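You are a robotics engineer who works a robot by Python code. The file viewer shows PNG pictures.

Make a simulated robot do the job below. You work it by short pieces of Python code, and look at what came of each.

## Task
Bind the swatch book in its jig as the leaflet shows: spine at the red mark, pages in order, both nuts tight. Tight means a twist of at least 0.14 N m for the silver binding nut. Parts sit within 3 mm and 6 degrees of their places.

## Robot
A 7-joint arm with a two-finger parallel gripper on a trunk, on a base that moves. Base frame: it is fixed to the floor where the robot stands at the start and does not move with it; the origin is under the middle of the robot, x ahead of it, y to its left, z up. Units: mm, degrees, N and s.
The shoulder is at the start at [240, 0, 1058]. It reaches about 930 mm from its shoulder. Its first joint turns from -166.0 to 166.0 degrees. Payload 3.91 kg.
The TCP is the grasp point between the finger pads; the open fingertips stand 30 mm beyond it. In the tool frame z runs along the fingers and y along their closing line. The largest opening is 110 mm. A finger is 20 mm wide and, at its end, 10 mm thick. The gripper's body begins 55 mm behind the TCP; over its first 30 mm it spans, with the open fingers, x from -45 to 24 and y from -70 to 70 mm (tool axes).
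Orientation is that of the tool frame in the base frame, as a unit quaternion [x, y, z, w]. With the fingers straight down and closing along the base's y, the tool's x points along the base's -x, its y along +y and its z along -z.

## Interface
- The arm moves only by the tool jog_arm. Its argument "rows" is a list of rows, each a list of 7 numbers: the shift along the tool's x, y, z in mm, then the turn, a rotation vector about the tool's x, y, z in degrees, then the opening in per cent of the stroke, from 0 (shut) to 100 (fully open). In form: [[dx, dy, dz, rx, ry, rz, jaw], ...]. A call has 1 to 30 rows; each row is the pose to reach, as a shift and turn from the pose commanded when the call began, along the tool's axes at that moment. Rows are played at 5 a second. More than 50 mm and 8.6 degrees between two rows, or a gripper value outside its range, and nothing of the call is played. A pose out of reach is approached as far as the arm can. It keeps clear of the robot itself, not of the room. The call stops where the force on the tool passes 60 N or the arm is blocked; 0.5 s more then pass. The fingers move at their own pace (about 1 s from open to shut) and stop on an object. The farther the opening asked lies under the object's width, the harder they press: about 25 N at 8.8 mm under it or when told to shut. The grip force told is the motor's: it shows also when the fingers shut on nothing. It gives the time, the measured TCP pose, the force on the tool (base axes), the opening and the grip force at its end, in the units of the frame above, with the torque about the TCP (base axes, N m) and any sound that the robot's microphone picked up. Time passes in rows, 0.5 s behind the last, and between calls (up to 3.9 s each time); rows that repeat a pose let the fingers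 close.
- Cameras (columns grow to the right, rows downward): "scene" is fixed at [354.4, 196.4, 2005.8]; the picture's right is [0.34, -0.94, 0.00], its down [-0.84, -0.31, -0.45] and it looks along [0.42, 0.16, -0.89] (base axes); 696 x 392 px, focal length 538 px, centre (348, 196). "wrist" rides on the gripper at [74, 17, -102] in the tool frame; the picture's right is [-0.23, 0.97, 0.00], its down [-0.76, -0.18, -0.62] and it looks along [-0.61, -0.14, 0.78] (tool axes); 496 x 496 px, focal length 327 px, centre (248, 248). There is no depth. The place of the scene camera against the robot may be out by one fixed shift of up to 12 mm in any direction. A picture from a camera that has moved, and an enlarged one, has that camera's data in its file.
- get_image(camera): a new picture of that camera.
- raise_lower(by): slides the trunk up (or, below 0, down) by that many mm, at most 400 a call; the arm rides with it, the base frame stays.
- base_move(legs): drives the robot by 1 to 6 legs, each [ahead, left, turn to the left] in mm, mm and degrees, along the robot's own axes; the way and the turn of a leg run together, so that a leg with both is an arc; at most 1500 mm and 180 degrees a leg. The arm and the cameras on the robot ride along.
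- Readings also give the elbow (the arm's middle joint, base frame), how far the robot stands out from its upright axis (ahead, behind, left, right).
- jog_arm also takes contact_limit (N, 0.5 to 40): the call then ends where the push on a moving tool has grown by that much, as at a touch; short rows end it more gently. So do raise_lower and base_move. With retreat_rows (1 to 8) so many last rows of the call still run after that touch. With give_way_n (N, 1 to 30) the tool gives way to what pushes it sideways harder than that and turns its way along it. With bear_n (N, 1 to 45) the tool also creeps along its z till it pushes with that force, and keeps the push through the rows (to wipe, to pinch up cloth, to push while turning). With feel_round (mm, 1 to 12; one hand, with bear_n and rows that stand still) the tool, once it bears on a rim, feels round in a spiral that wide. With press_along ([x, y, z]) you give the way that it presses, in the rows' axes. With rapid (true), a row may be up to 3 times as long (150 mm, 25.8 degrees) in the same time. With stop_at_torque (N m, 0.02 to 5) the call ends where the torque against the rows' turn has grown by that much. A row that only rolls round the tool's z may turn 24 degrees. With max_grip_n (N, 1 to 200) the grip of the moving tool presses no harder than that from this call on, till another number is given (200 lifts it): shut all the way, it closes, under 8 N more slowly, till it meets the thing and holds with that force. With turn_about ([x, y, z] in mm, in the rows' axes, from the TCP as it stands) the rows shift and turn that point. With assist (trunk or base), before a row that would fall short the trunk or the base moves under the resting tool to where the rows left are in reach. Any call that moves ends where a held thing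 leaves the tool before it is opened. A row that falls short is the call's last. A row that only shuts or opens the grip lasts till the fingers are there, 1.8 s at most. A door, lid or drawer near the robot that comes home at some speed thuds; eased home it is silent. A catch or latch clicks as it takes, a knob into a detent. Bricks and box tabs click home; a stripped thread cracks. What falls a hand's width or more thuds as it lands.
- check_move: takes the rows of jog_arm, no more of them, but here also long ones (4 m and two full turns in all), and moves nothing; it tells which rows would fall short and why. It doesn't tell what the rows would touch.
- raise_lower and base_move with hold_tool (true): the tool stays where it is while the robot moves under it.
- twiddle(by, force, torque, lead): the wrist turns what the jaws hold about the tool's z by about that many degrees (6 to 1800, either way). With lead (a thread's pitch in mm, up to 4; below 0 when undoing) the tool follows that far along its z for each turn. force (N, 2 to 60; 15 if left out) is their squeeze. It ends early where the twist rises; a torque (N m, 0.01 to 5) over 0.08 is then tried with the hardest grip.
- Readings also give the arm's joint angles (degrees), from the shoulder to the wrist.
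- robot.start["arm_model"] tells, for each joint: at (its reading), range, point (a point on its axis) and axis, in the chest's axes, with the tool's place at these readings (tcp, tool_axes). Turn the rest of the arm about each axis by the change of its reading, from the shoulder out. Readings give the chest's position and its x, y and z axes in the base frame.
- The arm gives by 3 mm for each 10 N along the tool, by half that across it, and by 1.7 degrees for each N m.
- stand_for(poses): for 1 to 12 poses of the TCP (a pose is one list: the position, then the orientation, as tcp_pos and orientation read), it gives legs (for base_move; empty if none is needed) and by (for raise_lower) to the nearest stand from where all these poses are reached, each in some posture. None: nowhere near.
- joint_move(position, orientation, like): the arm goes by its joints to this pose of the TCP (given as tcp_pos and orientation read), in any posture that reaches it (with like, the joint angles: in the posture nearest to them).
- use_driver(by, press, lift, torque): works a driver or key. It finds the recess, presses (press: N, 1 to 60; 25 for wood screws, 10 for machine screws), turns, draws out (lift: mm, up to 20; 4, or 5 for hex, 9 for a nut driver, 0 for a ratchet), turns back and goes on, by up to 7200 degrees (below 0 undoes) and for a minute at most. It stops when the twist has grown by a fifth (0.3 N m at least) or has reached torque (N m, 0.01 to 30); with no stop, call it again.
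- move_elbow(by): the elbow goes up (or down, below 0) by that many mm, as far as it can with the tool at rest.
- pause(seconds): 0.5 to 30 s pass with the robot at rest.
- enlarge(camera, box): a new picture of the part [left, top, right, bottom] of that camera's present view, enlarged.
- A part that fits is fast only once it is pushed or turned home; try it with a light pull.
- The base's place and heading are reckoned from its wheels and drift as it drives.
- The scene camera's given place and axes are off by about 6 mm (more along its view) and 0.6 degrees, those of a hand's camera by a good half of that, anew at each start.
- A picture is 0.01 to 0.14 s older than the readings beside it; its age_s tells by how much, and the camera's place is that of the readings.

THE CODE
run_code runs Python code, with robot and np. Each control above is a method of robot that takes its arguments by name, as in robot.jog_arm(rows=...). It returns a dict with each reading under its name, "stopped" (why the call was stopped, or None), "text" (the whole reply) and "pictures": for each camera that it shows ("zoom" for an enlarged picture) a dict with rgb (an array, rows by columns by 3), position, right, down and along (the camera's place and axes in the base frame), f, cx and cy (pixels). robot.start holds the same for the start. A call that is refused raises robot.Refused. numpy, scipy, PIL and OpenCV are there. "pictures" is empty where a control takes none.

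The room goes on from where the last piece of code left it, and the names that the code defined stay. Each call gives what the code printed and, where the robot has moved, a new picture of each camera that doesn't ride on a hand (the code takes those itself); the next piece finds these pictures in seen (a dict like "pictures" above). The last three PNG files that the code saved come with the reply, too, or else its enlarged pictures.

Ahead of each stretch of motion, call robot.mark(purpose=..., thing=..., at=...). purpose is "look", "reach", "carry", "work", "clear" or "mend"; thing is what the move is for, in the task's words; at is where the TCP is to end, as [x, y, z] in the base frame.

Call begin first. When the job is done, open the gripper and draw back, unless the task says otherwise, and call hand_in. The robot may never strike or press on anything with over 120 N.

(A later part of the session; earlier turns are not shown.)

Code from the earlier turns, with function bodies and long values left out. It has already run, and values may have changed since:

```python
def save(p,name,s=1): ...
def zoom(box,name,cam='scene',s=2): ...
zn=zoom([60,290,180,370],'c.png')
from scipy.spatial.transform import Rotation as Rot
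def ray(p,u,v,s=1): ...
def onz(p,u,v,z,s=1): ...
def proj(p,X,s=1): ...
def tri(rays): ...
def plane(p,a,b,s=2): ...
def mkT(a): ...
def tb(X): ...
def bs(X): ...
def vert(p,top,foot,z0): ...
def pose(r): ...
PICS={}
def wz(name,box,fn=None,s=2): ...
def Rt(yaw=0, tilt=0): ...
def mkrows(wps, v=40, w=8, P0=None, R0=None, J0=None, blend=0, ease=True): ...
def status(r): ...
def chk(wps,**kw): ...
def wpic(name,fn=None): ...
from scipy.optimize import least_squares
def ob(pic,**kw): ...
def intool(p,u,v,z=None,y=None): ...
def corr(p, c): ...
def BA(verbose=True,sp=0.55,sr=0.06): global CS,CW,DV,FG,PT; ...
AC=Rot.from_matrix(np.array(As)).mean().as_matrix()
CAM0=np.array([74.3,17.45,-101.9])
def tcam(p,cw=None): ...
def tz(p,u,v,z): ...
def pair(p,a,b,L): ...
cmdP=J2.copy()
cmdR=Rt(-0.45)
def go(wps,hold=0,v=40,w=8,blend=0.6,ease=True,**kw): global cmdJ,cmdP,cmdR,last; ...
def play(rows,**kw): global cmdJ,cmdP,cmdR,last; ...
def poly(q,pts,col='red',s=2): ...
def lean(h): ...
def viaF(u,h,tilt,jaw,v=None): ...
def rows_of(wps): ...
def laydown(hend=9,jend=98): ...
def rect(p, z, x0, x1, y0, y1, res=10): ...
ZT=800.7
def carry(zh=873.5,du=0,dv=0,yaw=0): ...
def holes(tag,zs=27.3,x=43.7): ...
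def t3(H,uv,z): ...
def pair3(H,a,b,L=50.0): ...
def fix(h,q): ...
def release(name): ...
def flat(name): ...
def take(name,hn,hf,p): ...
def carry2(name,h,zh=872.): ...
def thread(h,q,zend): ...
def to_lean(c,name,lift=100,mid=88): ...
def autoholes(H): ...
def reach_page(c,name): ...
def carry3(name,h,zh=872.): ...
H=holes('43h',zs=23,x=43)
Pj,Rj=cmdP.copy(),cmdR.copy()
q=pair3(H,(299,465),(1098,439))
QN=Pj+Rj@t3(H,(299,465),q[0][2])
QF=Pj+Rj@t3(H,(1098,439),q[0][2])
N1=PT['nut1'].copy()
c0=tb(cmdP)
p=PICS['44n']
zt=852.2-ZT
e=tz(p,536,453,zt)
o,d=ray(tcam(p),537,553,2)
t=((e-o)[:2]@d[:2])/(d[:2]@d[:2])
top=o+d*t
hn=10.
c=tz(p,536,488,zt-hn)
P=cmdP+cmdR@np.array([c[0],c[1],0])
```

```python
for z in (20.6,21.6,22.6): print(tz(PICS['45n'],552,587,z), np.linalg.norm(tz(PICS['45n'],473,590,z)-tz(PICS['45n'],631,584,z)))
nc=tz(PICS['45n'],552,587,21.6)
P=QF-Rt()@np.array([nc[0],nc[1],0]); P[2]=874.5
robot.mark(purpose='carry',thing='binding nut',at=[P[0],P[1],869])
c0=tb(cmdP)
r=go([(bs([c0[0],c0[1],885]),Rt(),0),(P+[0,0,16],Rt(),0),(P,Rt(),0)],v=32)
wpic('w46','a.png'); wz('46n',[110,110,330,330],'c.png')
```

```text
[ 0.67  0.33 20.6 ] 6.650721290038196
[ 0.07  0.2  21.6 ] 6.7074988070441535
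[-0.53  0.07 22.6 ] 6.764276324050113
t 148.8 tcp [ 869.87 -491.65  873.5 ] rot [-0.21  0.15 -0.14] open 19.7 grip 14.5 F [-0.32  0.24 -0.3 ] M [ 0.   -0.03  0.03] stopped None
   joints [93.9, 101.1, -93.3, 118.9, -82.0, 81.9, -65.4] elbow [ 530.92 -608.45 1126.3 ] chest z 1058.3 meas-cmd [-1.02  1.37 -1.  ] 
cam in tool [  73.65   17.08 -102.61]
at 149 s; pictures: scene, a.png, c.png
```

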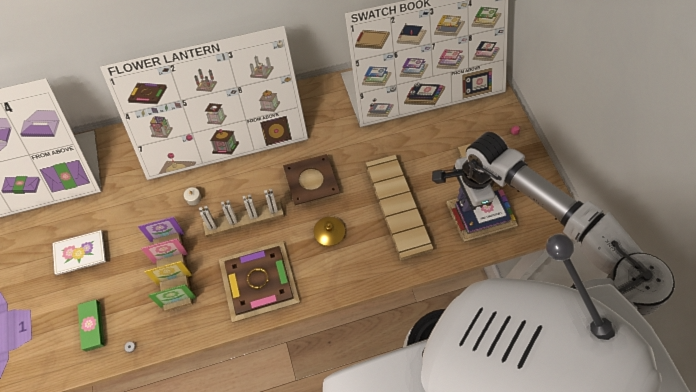

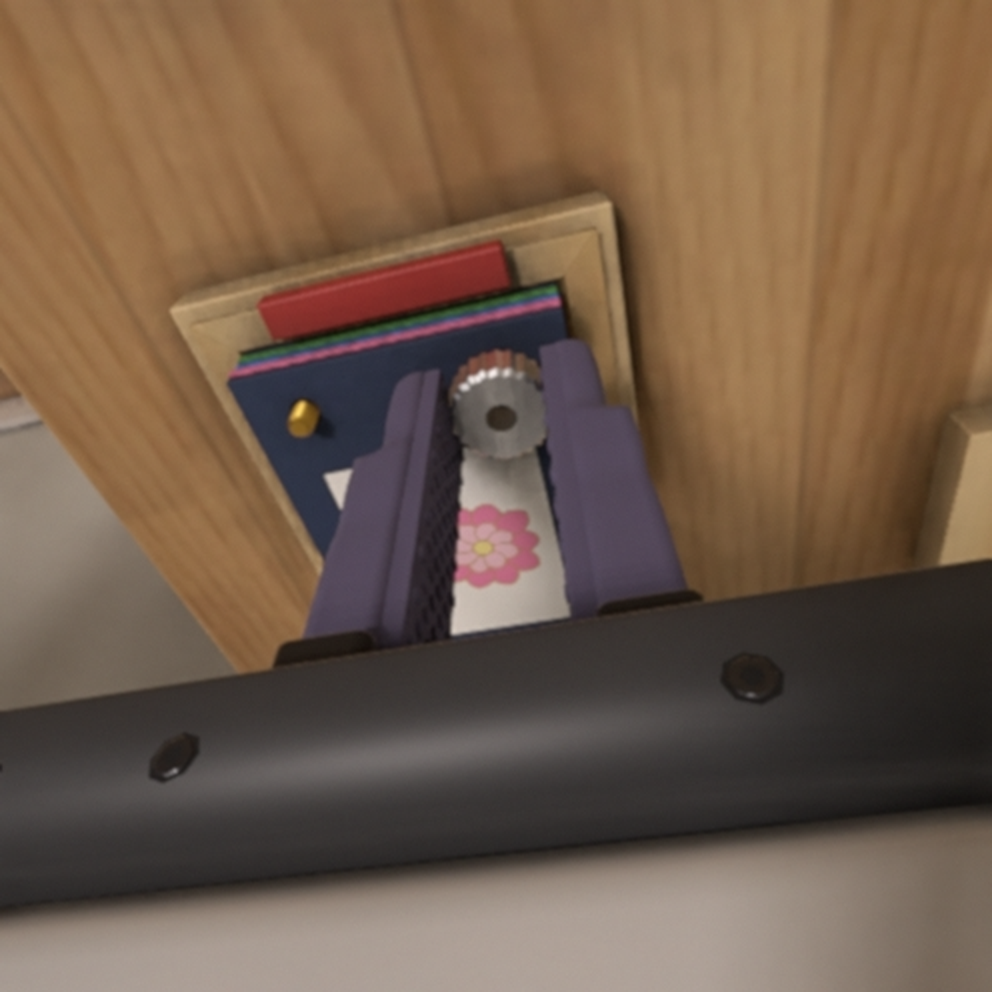

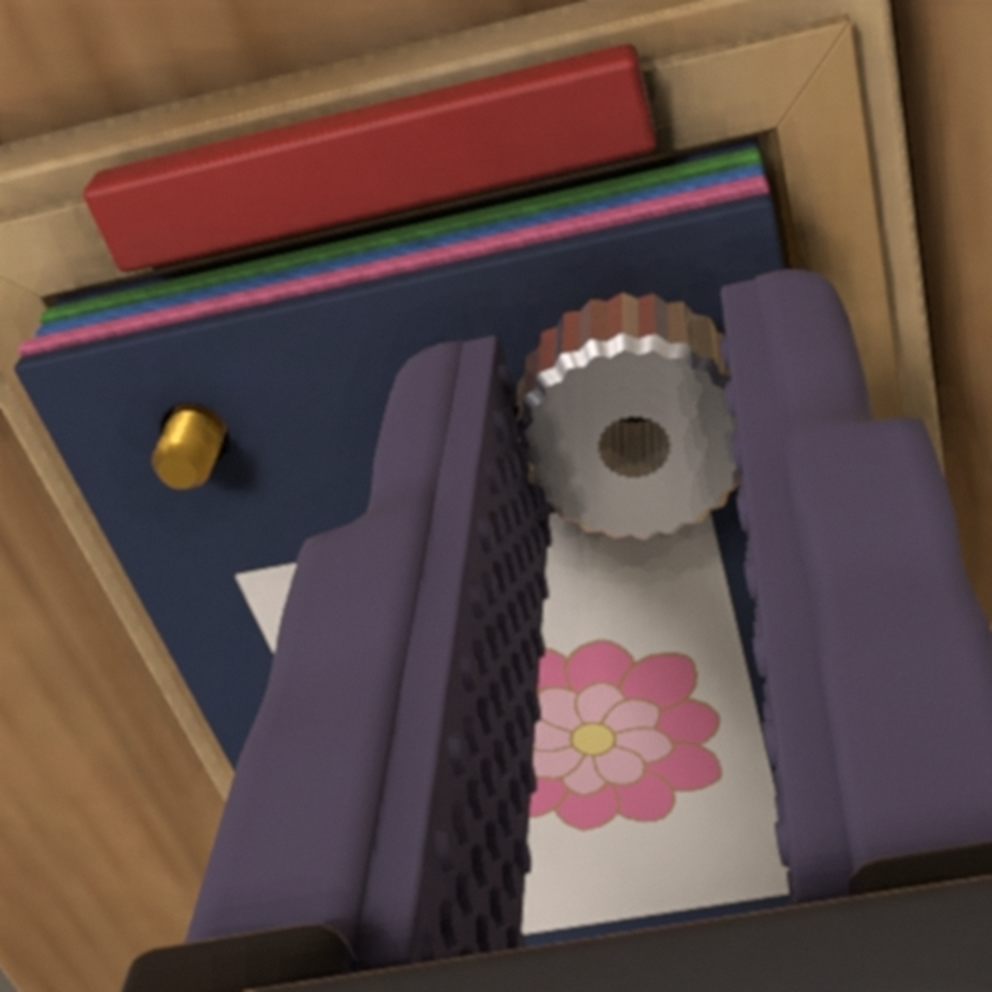

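```python
pj=PICS['43all']; zc=pair(pj,(37,343),(871,113),81.5)[0][2]; print('cover z',zc)
zc=26.4
FE={'cn':tz(pj,37,343,zc),'cf':tz(pj,871,113,zc),'l1':tz(pj,273,597,zc),'l2':tz(pj,770,483,zc),'l3':tz(pj,829,958,zc),'fl':tz(pj,635,789,zc),
    'pn':t3(H,(299,465),18.2),'pf':t3(H,(1098,439),18.2)}
def locate(p,obs):
    q=tcam(p)
    def tf(x,X): return Rot.from_euler('z',x[3],degrees=True).apply(X)+x[:3]
    s=least_squares(lambda x: np.concatenate([proj(q,tf(x,FE[k]),2)-uv for k,uv in obs.items()]),[-43,-25,17,0])
    print('fit',s.x,'res',s.fun); return {k:tf(s.x,X) for k,X in FE.items()}
L=locate(PICS['46n'],dict(cn=(17,371),cf=(771,196),l1=(235,576),l3=(789,893),fl=(593,739),pn=(179,468)))
print(L['pf'],L['pn'],tz(PICS['46n'],634,447,21.6))
```

```text
cover z 26.167692740516543
fit [-43.02 -23.79  17.41   0.56] res [-2.16 -3.17  0.36  7.03 -0.93 -3.8   7.13 -3.03 -1.65 -1.3  -1.39  2.36]
[-0.32  0.81 35.61] [ -0.25 -49.19  35.61] [ 0.08  0.19 21.6 ]
at 149 s; pictures: none, as the robot has not moved
```

```python
P1=cmdP+cmdR@np.array([-0.3,0.5,0])
r=play(rows_of([(P1+[0,0,-d],cmdR,0) for d in (1.5,3,4.5,6,7.5,9,10.5,12)]),contact_limit=3)
wpic('w47'); wz('47n',[110,110,330,330],'c.png')
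```

```text
t 150.7 tcp [ 870.54 -492.27  866.8 ] rot [-0.26 -0.   -0.14] open 19.7 grip 14.6 F [-0.48  0.36 -1.  ] M [-0.05 -0.03  0.01] stopped stopped in row 7: the force on the tool changed by as much as was asked; the commanded pose now lies on the row's line, as far along as the tool got
   joints [93.7, 100.6, -94.2, 118.9, -82.9, 81.4, -65.3] elbow [ 531.43 -607.58 1122.5 ] chest z 1058.3 meas-cmd [-0.86  1.06  0.  ] 
cam in tool [  75.1    17.63 -102.44]
at 151 s; pictures: scene, c.png
```

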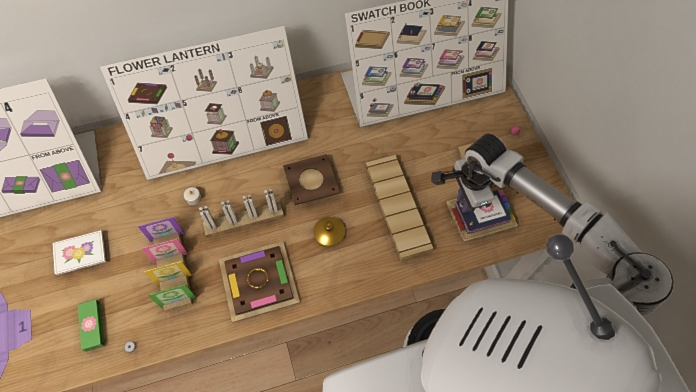

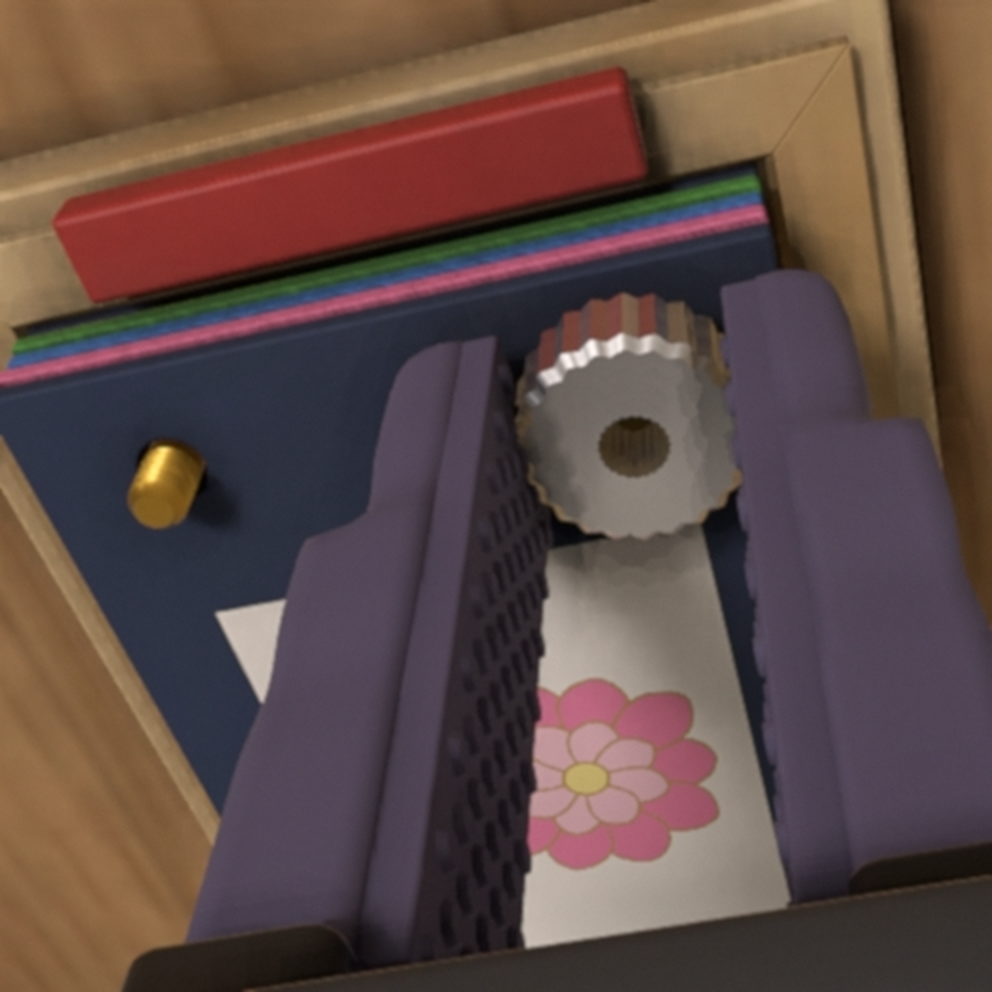

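```python
L=locate(PICS['47n'],dict(l1=(215,612),fl=(586,778),pn=(155,506),cf=(770,226)))
print(L['pf'],L['pn'],L['l1'])
L=locate(PICS['46n'],dict(l1=(235,576),fl=(593,739),pn=(179,468),cf=(771,200))); print(L['pf'],L['pn'],L['l1'])
```

```text
fit [-42.29 -24.01   9.61   0.23] res [ 0.09 -2.42  1.69 -1.87 -2.23  2.05  0.73  1.52]
[ 0.55  0.35 27.81] [  0.34 -49.65  27.81] [-18.83 -52.85  36.01]
fit [-42.82 -23.48  17.08   0.31] res [-0.07 -3.    0.63 -1.29 -1.33  3.08  0.82  0.61]
[-0.01  0.94 35.28] [ -0.16 -49.06  35.28] [-19.32 -52.28  43.48]
at 151 s; pictures: none, as the robot has not moved
```

```python
robot.mark(purpose='work',thing='binding nut',at=[cmdP[0],cmdP[1],862.5])
Pn=cmdP.copy()
rows=[[0,0,0,0,0,a,0] for a in (10,30,50,70,90,110,130,150,170,180)]
r=robot.jog_arm(rows=rows,bear_n=4,stop_at_torque=0.12,max_grip_n=200); last=r; status(r); print(r['text'])
wpic('w48','a.png'); wz('48n',[110,110,390,390],'c.png')
```

```text
t 153.2 tcp [ 869.53 -494.14  866.1 ] rot [ -0.     0.4  179.75] open 19.5 grip 24.7 F [-1.31 -4.63  2.4 ] M [-0.12  0.04  0.03] stopped None
   joints [91.9, 113.2, -102.5, 118.7, -74.6, 68.8, 112.0] elbow [ 542.6  -587.11 1193.1 ] chest z 1058.3 meas-cmd [-1.86 -0.81 -0.7 ] 
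time: 153.2
tcp_pos: [992.9, 120.0, 866.1]
orientation: [0.892, -0.452, 0.002, 0.001]
force: [1.7, -4.5, 2.4]
wrist_torque: [-0.12, -0.04, 0.03]
opening: 19.5
finger_force: 24.7
joint angles: [91.9, 113.2, -102.5, 118.7, -74.6, 68.8, 112.0]
elbow: [785.4, -149.2, 1193.1]
joints allow a turn about the tool's z of: [0.0, -280.0]
trunk travel left (down, up): [-573.0, 109.0]
robot x, y, heading: [374.0, -37.2, 36.6]
stands out: [648.0, 340.0, 340.0, 408.0]
chest position: [486.7, 44.5, 1058.3]
chest axes: [[0.8001, 0.5999, 0.0002], [-0.5999, 0.8001, 0.0002], [-0.0001, -0.0003, 1.0]]
cam in tool [  73.85   15.25 -102.77]
at 153 s; pictures: scene, a.png, c.png
```

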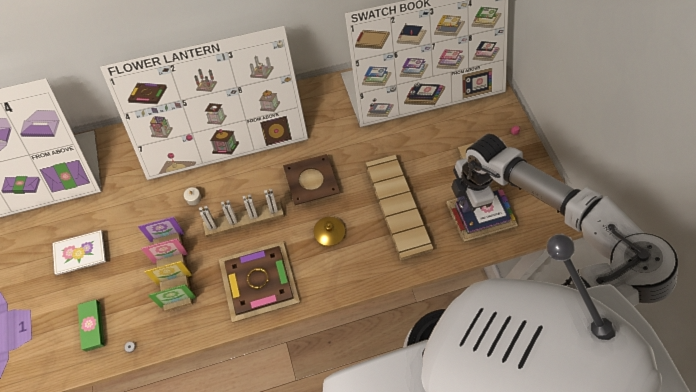

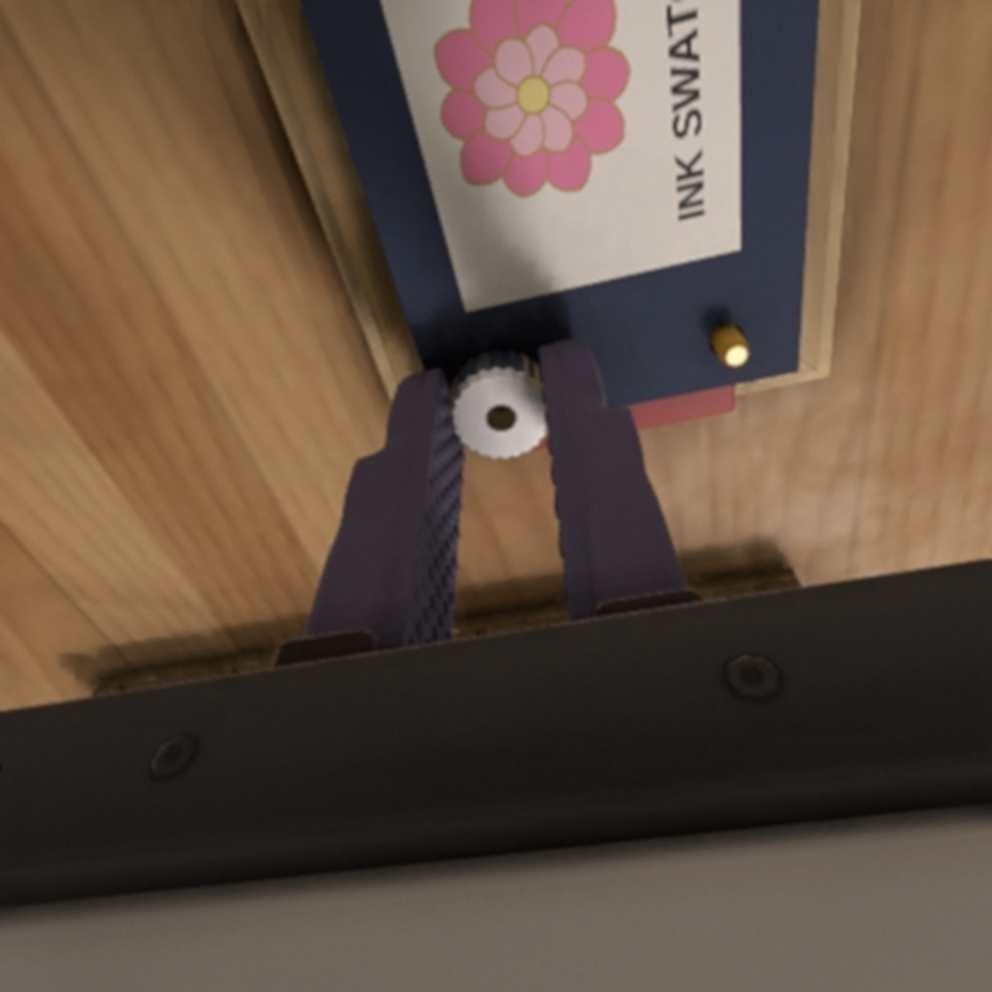

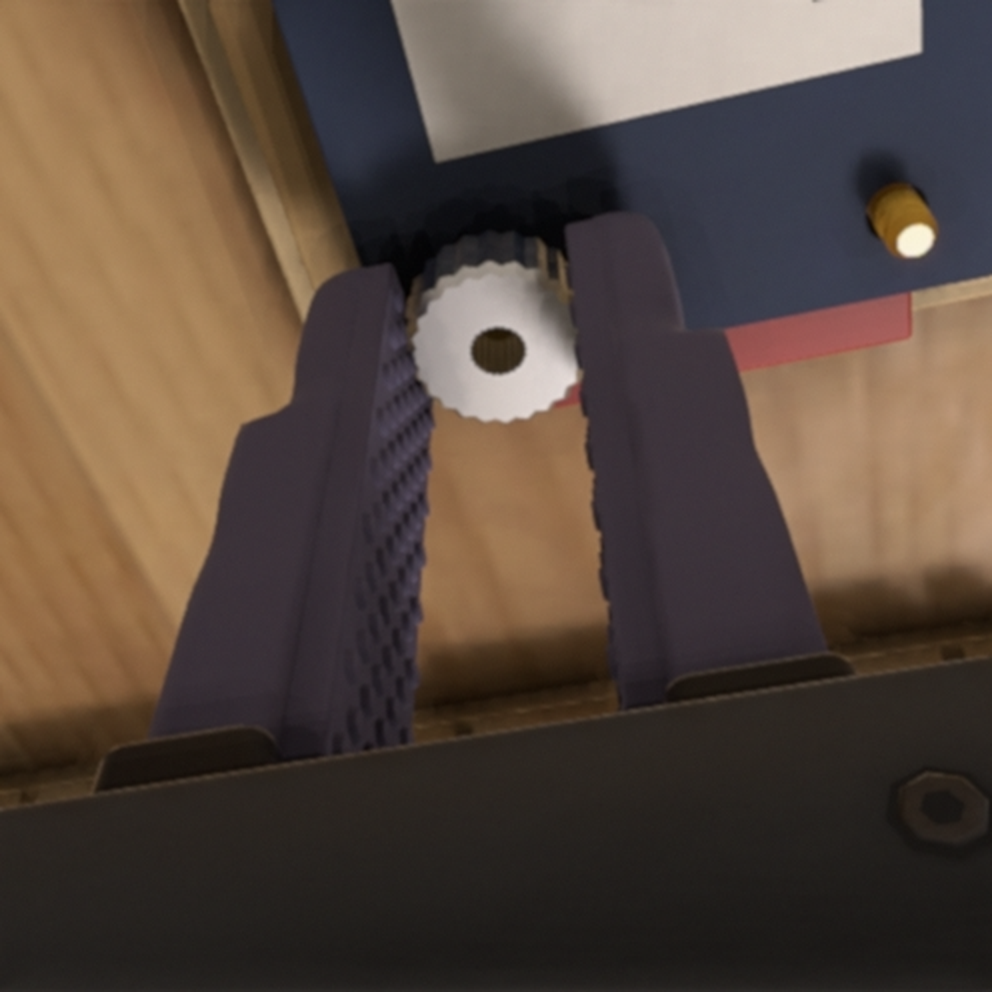

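```python
def locate(p,obs,x0=[-43,-25,17,0]):
    q=tcam(p)
    def tf(x,X): return Rot.from_euler('z',x[3],degrees=True).apply(X)+x[:3]
    s=least_squares(lambda x: np.concatenate([proj(q,tf(x,FE[k]),2)-uv for k,uv in obs.items()]),x0)
    print('fit',s.x,'res',s.fun); return {k:tf(s.x,X) for k,X in FE.items()}
L=locate(PICS['48n'],dict(l2=(436,162),l1=(922,51),pn=(915,240)),[43,25,9,180]); print(L['pf'],L['pn'],L['l1'])
L=locate(PICS['w48'],dict(l2=(466,311),l1=(741,249),pn=(736.5,355.5),fl=(533,94),cn=(799,372)),[43,25,9,180]); print(L['pf'],L['pn'],L['l1'])
print(tz(PICS['48n'],498,351,21.6))
```

```text
fit [ 42.31  24.37   9.83 179.87] res [ 0.44 -0.14 -0.53 -1.01  0.12  1.19]
[-0.68  0.28 28.03] [-0.15 50.28 28.03] [19.04 53.35 36.23]
fit [ 42.59  24.43   9.2  180.09] res [-0.37 -0.12 -0.13 -0.56  0.38  1.34  0.33  0.18 -0.3  -0.93]
[-0.31  0.18 27.4 ] [ 0.03 50.18 27.4 ] [19.21 53.32 35.6 ]
[ 0.14  0.17 21.6 ]
at 153 s; pictures: none, as the robot has not moved
```

```python
r=robot.twiddle(by=720,force=15,torque=0.2,lead=1.0); last=r; status(r); print(r['text'])
wpic('w49','a.png'); wz('49n',[110,110,390,390],'c.png')
```

```text
t 207.8 tcp [ 870.96 -493.21  864.5 ] rot [ 0.46 -0.15 -0.6 ] open 31.9 grip 0.1 F [ 0.06 -0.42 -0.2 ] M [0.03 0.03 0.01] stopped None
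   joints [94.2, 96.8, -92.0, 118.4, -84.6, 84.8, -65.0] elbow [ 529.02 -612.02 1098.1 ] chest z 1055.7 meas-cmd [-0.43  0.12 -2.3 ] 
time: 207.8
tcp_pos: [993.5, 121.6, 864.5]
orientation: [0.455, 0.891, 0.003, -0.003]
force: [0.3, -0.3, -0.2]
mean force: [0.01, -0.11, -0.13]
wrist_torque: [0.01, 0.04, 0.01]
opening: 31.9
finger_force: 0.1
joint angles: [94.2, 96.8, -92.0, 118.4, -84.6, 84.8, -65.0]
elbow: [789.3, -177.3, 1098.1]
trunk travel left (down, up): [-571.0, 112.0]
robot x, y, heading: [374.0, -37.2, 36.6]
stands out: [648.0, 340.0, 340.0, 426.0]
chest position: [486.6, 45.3, 1055.7]
chest axes: [[0.8001, 0.5999, 0.0], [-0.5999, 0.8001, 0.0], [0.0, 0.0, 1.0]]
fingers rolled: 720.0
strokes: 6
cam in tool [  73.58   17.75 -100.66]
at 208 s; pictures: scene, a.png, c.png
```

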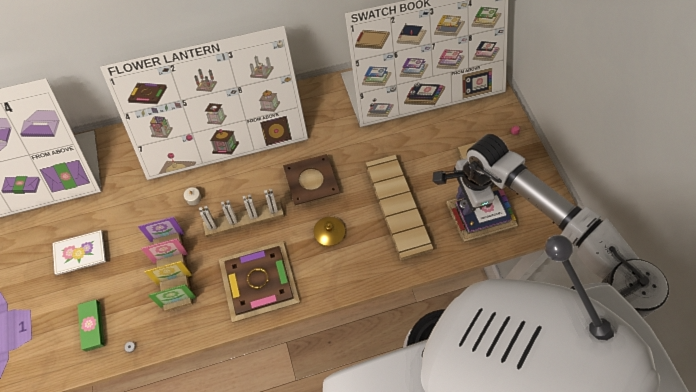

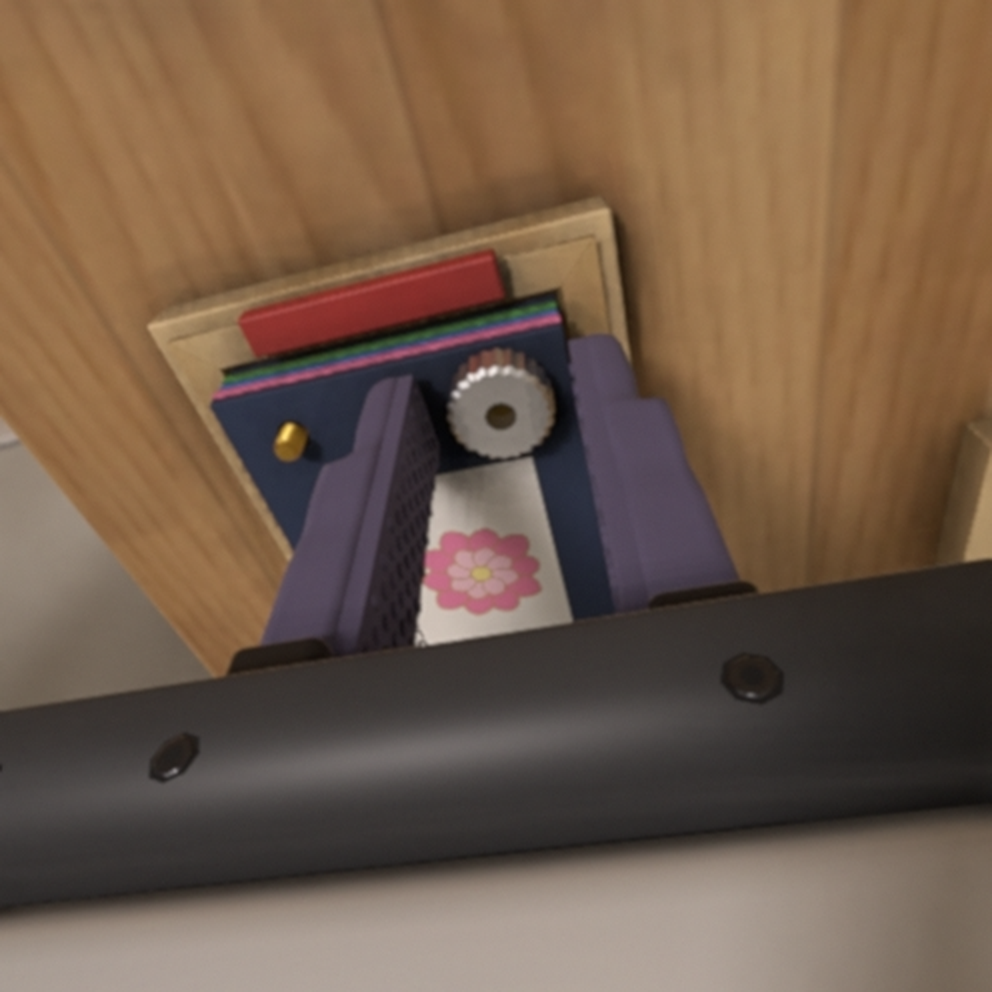

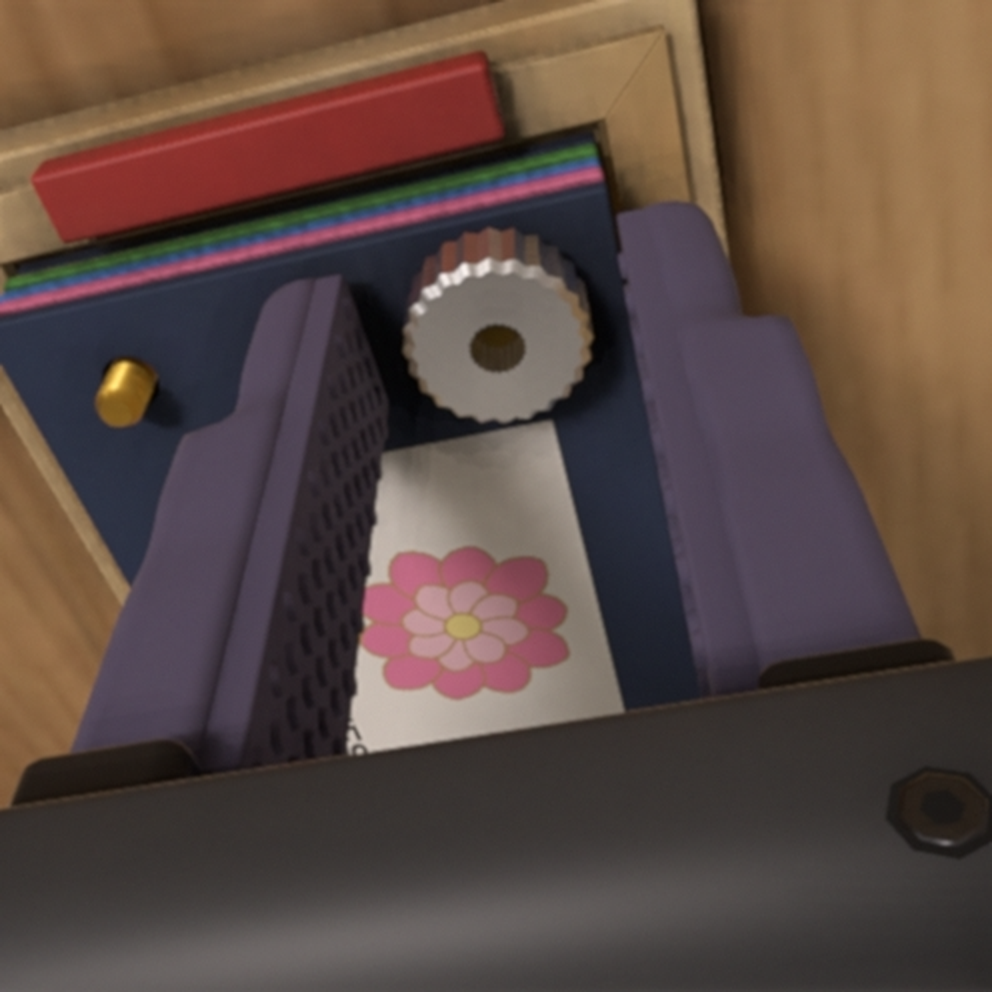

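```python
L=locate(PICS['49n'],dict(l2=(553,420),pn=(118,409),fl=(463,626),cf=(606,186))); print(L['pf'],L['pn'],L['l1'])
def nutz(p,uv,L,k):
    o,d=ray(tcam(p),*uv,2); t=((L[k]-o)[:2]@d[:2])/(d[:2]@d[:2]); X=o+d*t; print('nut top',X,'over cover',L['l1'][2]-X[2]); return X
nutz(PICS['49n'],(498,348),L,'pf')
L=locate(PICS['47n'],dict(l1=(215,612),fl=(586,778),pn=(155,506),cf=(770,226))); nutz(PICS['47n'],(634,446),L,'pf')
```

```text
fit [-42.33 -23.86   6.83   0.15] res [ 0.4  -2.61 -2.36  2.94 -0.35 -3.66  2.12  2.29]
[ 0.54  0.43 25.03] [  0.25 -49.57  25.03] [-18.92 -52.73  33.23]
nut top [ 0.58  0.27 21.54] over cover 11.695345144584387
fit [-42.29 -24.01   9.61   0.23] res [ 0.09 -2.42  1.69 -1.87 -2.23  2.05  0.73  1.52]
nut top [ 0.56  0.3  20.97] over cover 15.032538991397303
at 208 s; pictures: none, as the robot has not moved
```

```python
r=robot.twiddle(by=900,force=15,torque=0.2,lead=1.0); last=r; status(r); print(r['text'])
wpic('w50','a.png'); wz('50n',[110,110,390,390],'c.png')
```

```text
t 245.7 tcp [ 870.36 -493.51  861.9 ] rot [   0.34    1.03 -147.7 ] open 31.9 grip 0.0 F [-0.62  0.34 -0.2 ] M [-0.03 -0.02 -0.01] stopped the twist at the wrist rose to the torque asked for
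   joints [94.3, 91.9, -89.2, 118.4, -87.3, 89.4, 82.2] elbow [ 529.34 -612.26 1066.9 ] chest z 1055.2 meas-cmd [-1.03 -0.18 -4.9 ] 
time: 245.7
tcp_pos: [993.2, 121.0, 861.9]
orientation: [0.983, -0.184, -0.005, -0.005]
force: [-0.7, -0.1, -0.2]
mean force: [-0.03, -0.08, -0.05]
wrist_torque: [-0.01, -0.03, -0.01]
opening: 31.9
finger_force: 0.0
joint angles: [94.3, 91.9, -89.2, 118.4, -87.3, 89.4, 82.2]
elbow: [789.7, -177.3, 1066.9]
trunk travel left (down, up): [-570.0, 112.0]
robot x, y, heading: [374.0, -37.2, 36.6]
stands out: [652.0, 340.0, 340.0, 425.0]
chest position: [486.6, 45.3, 1055.2]
chest axes: [[0.8001, 0.5999, 0.0], [-0.5999, 0.8001, 0.0], [0.0, 0.0, 1.0]]
fingers rolled: 543.0
strokes: 5
stopped: the twist at the wrist rose to the torque asked for
cam in tool [  74.06   16.21 -103.3 ]
at 246 s; pictures: scene, a.png, c.png
```

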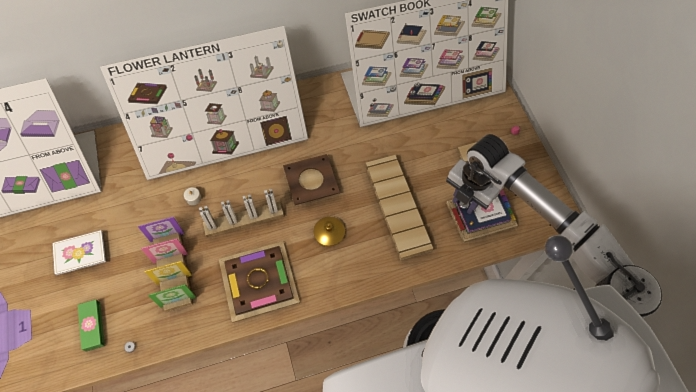

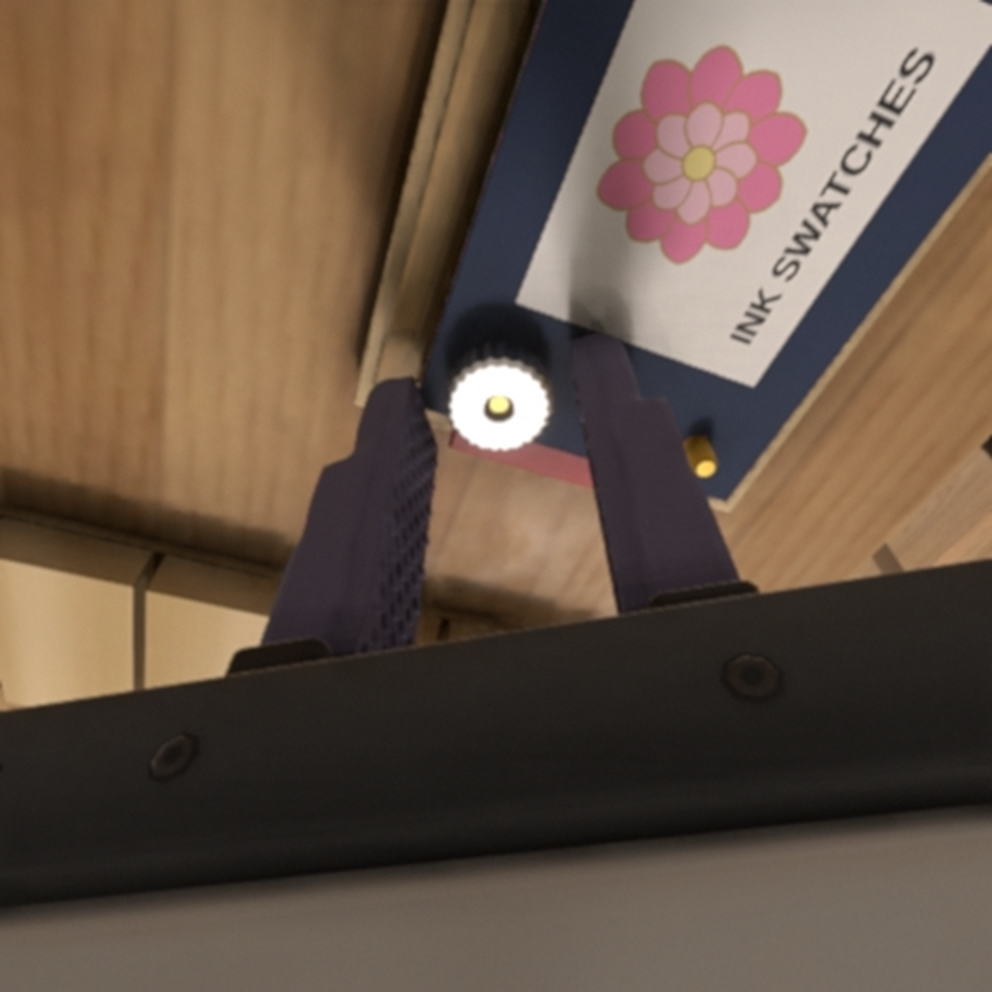

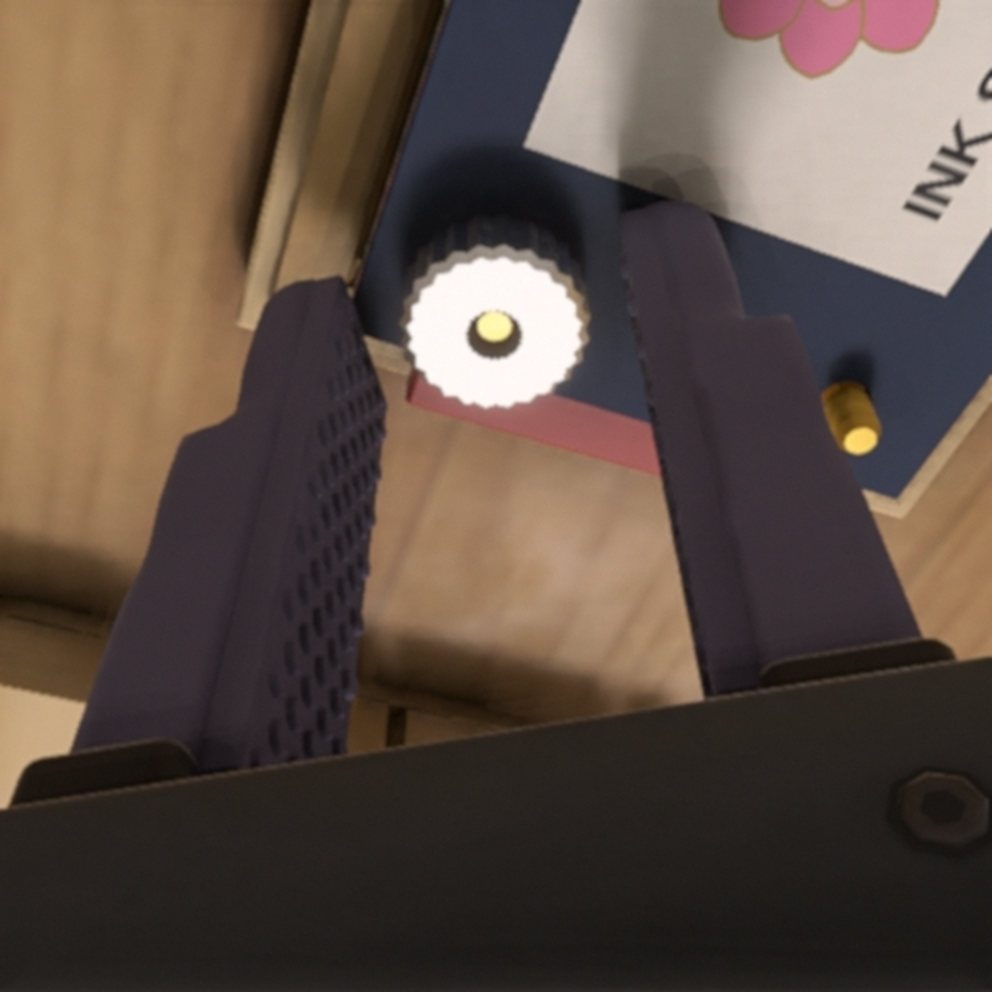

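```python
L=locate(PICS['w50'],dict(l2=(514,303),l1=(754,387),pn=(705,468),fl=(699,162),cn=(726,501)),[40,40,6,212]); print(L['pf'],L['pn'],L['l1'])
nutz(PICS['50n'],(495,333),L,'pf'); print('post tip',tz(PICS['50n'],493,326,L['pf'][2]))
cmdP=np.array(last['tcp_pos'],float)+bs([0.6,-0.3,0.3]); cmdR=Rt(-147.7); cmdJ=32
print(np.degrees(Rot.from_matrix(cmdR.T@pose(last)[1]).as_rotvec()))
zz=zoom([90,170,330,392],'a.png',s=2.5); q=corr(zz,CS)
zz2=zoom([70,290,190,380],'b.png'); q2=corr(zz2,CS); PICS['sn2']=zz2
N2=bs([774.2,320.6,ZT+32.3])
for yaw in (0,45,90): chk([(cmdP+[0,0,60],cmdR,40),(bs([830,-300,950]),Rt(-90),40),(bs([790,0,950]),Rt(-20),40),(N2+[0,0,60],Rt(yaw),40),(N2,Rt(yaw),40)])
```

```text
fit [ 24.67  43.64   5.77 213.2 ] res [ 1.39 -1.25 -0.55 -1.22 -0.47  1.51 -1.07  0.19  0.93  1.  ]
[ 1.99 -0.11 23.97] [-25.04  41.95  23.97] [-10.7   55.06  32.17]
nut top [ 1.92  0.22 22.81] over cover 9.356295344224527
post tip [ 2.24  0.05 23.97]
[ 0.46 -0.67  0.  ]
every row is in reach
would fall short: row 14, 15 (row 14: joint 2, 7 at its end (1 is at the shoulder); short by 30.0 mm and 151.0 degrees; another posture of the arm reaches the last pose; with assist the robot looks for a place from which the rows are in reach)
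would fall short: row 14, 15, 16, 17, 18 (row 14: joint 2, 7 at its end (1 is at the shoulder); short by 19.0 mm and 156.0 degrees; another posture of the arm reaches the last pose; with assist the robot looks for a place from which the rows are in reach)
at 246 s; pictures: scene, a.png, b.png
```

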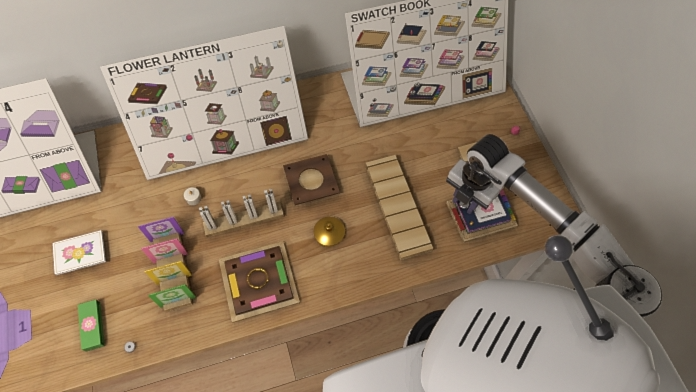

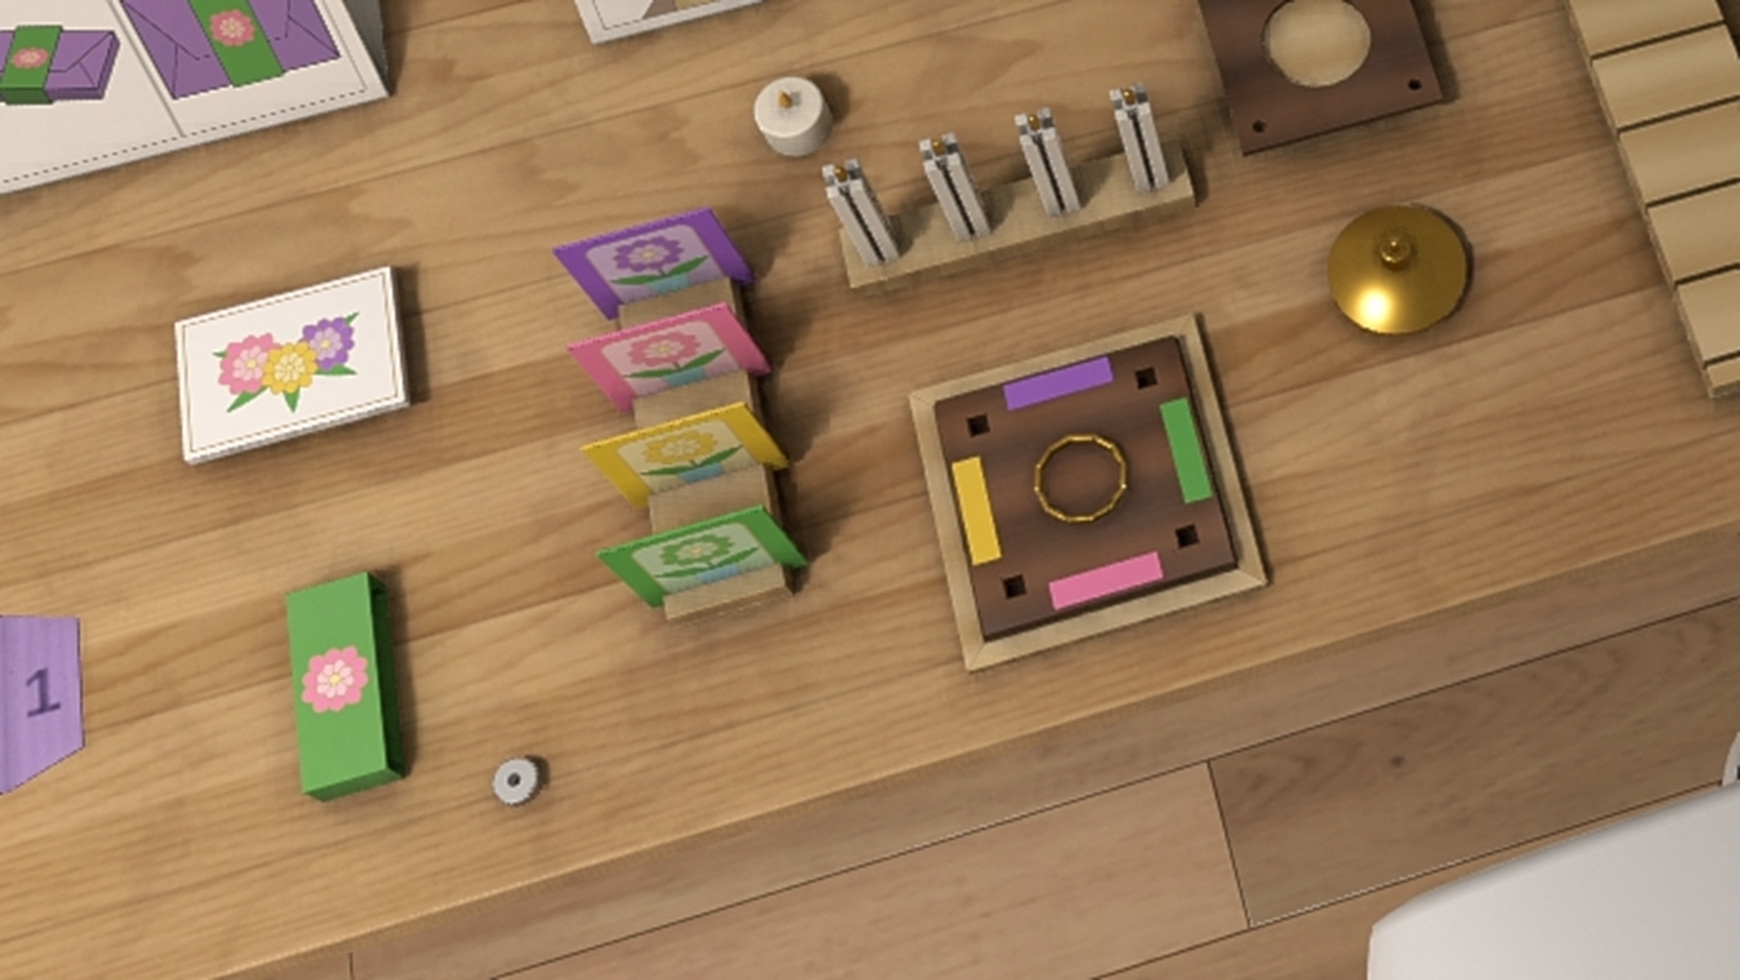

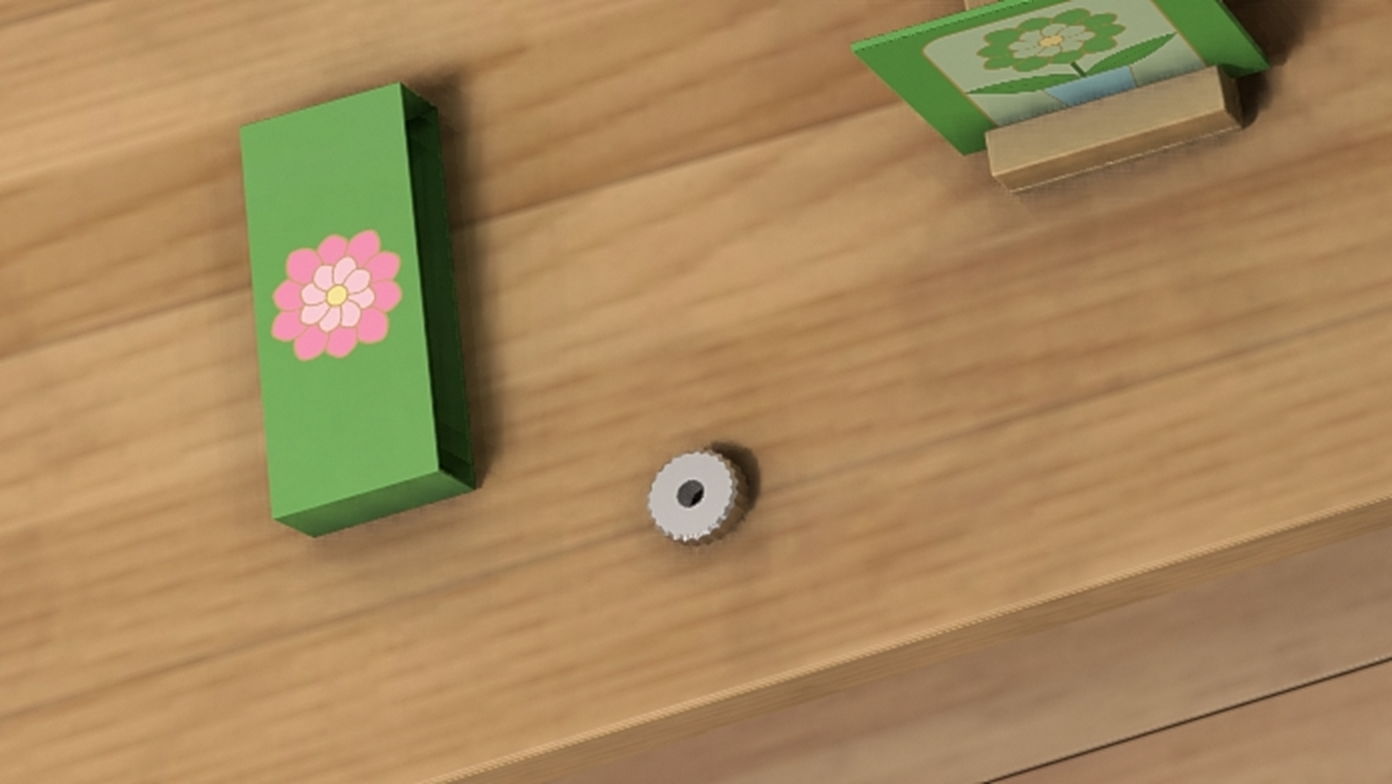

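```python
def resync(p):
    global cmdP,cmdR
    P,R=pose(last); A=np.array([p['right'],p['down'],p['along']]).T; U_,_,V_=np.linalg.svd(A); R2=(U_@V_)@AC.T
    cmdR=Rot.from_matrix(np.array([R,R2])).mean().as_matrix(); cmdP=(P+p['position']-cmdR@CAM0)/2
    print('resync',tb(cmdP),np.degrees(Rot.from_matrix(R.T@R2).as_rotvec()))
resync(PICS['w50']); print(np.degrees(Rot.from_matrix(Rt(-147.7).T@cmdR).as_rotvec()))
print(tb(onz(corr(zz2,CS),691,493,ZT+10.3,2)))
c0=tb(cmdP)
robot.mark(purpose='clear',thing='binding nut',at=list(cmdP+[0,0,35]))
wps=[(cmdP+[0,0,38],cmdR,34),(bs([858,-380,935]),Rt(-128),38),(bs([778,250,952]),Rt(-10),40),(N2+[0,0,85],Rt(),40),(N2+[0,0,24],Rt(),40)]
rows=mkrows(wps,v=42,w=8,blend=.6); print(len(rows),robot.check_move(rows=rows)['text'])
robot.mark(purpose='reach',thing='second binding nut',at=list(N2))
r=play(rows)
wpic('w51','a.png'); wz('51n',[180,125,310,255],'c.png')
```

```text
resync [ 870.84 -493.08  862.61] [ 0.07  0.01 -0.02]
[ 0.49 -0.66 -0.  ]
[774.05 320.5  811.  ]
24 every row is in reach
t 251.8 tcp [774.51 320.09 857.2 ] rot [ 0.    0.   -0.25] open 38.9 grip 0.1 F [ 0.18 -0.26  0.1 ] M [0.01 0.01 0.01] stopped None
   joints [-29.9, 93.5, -93.3, 71.1, -85.5, 88.0, 11.4] elbow [ 809.99  -39.31 1074.1 ] chest z 1051.0 meas-cmd [ 0.31 -0.51  0.2 ] 
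cam in tool [  73.48   16.31 -101.1 ]
at 252 s; pictures: scene, a.png, c.png
```

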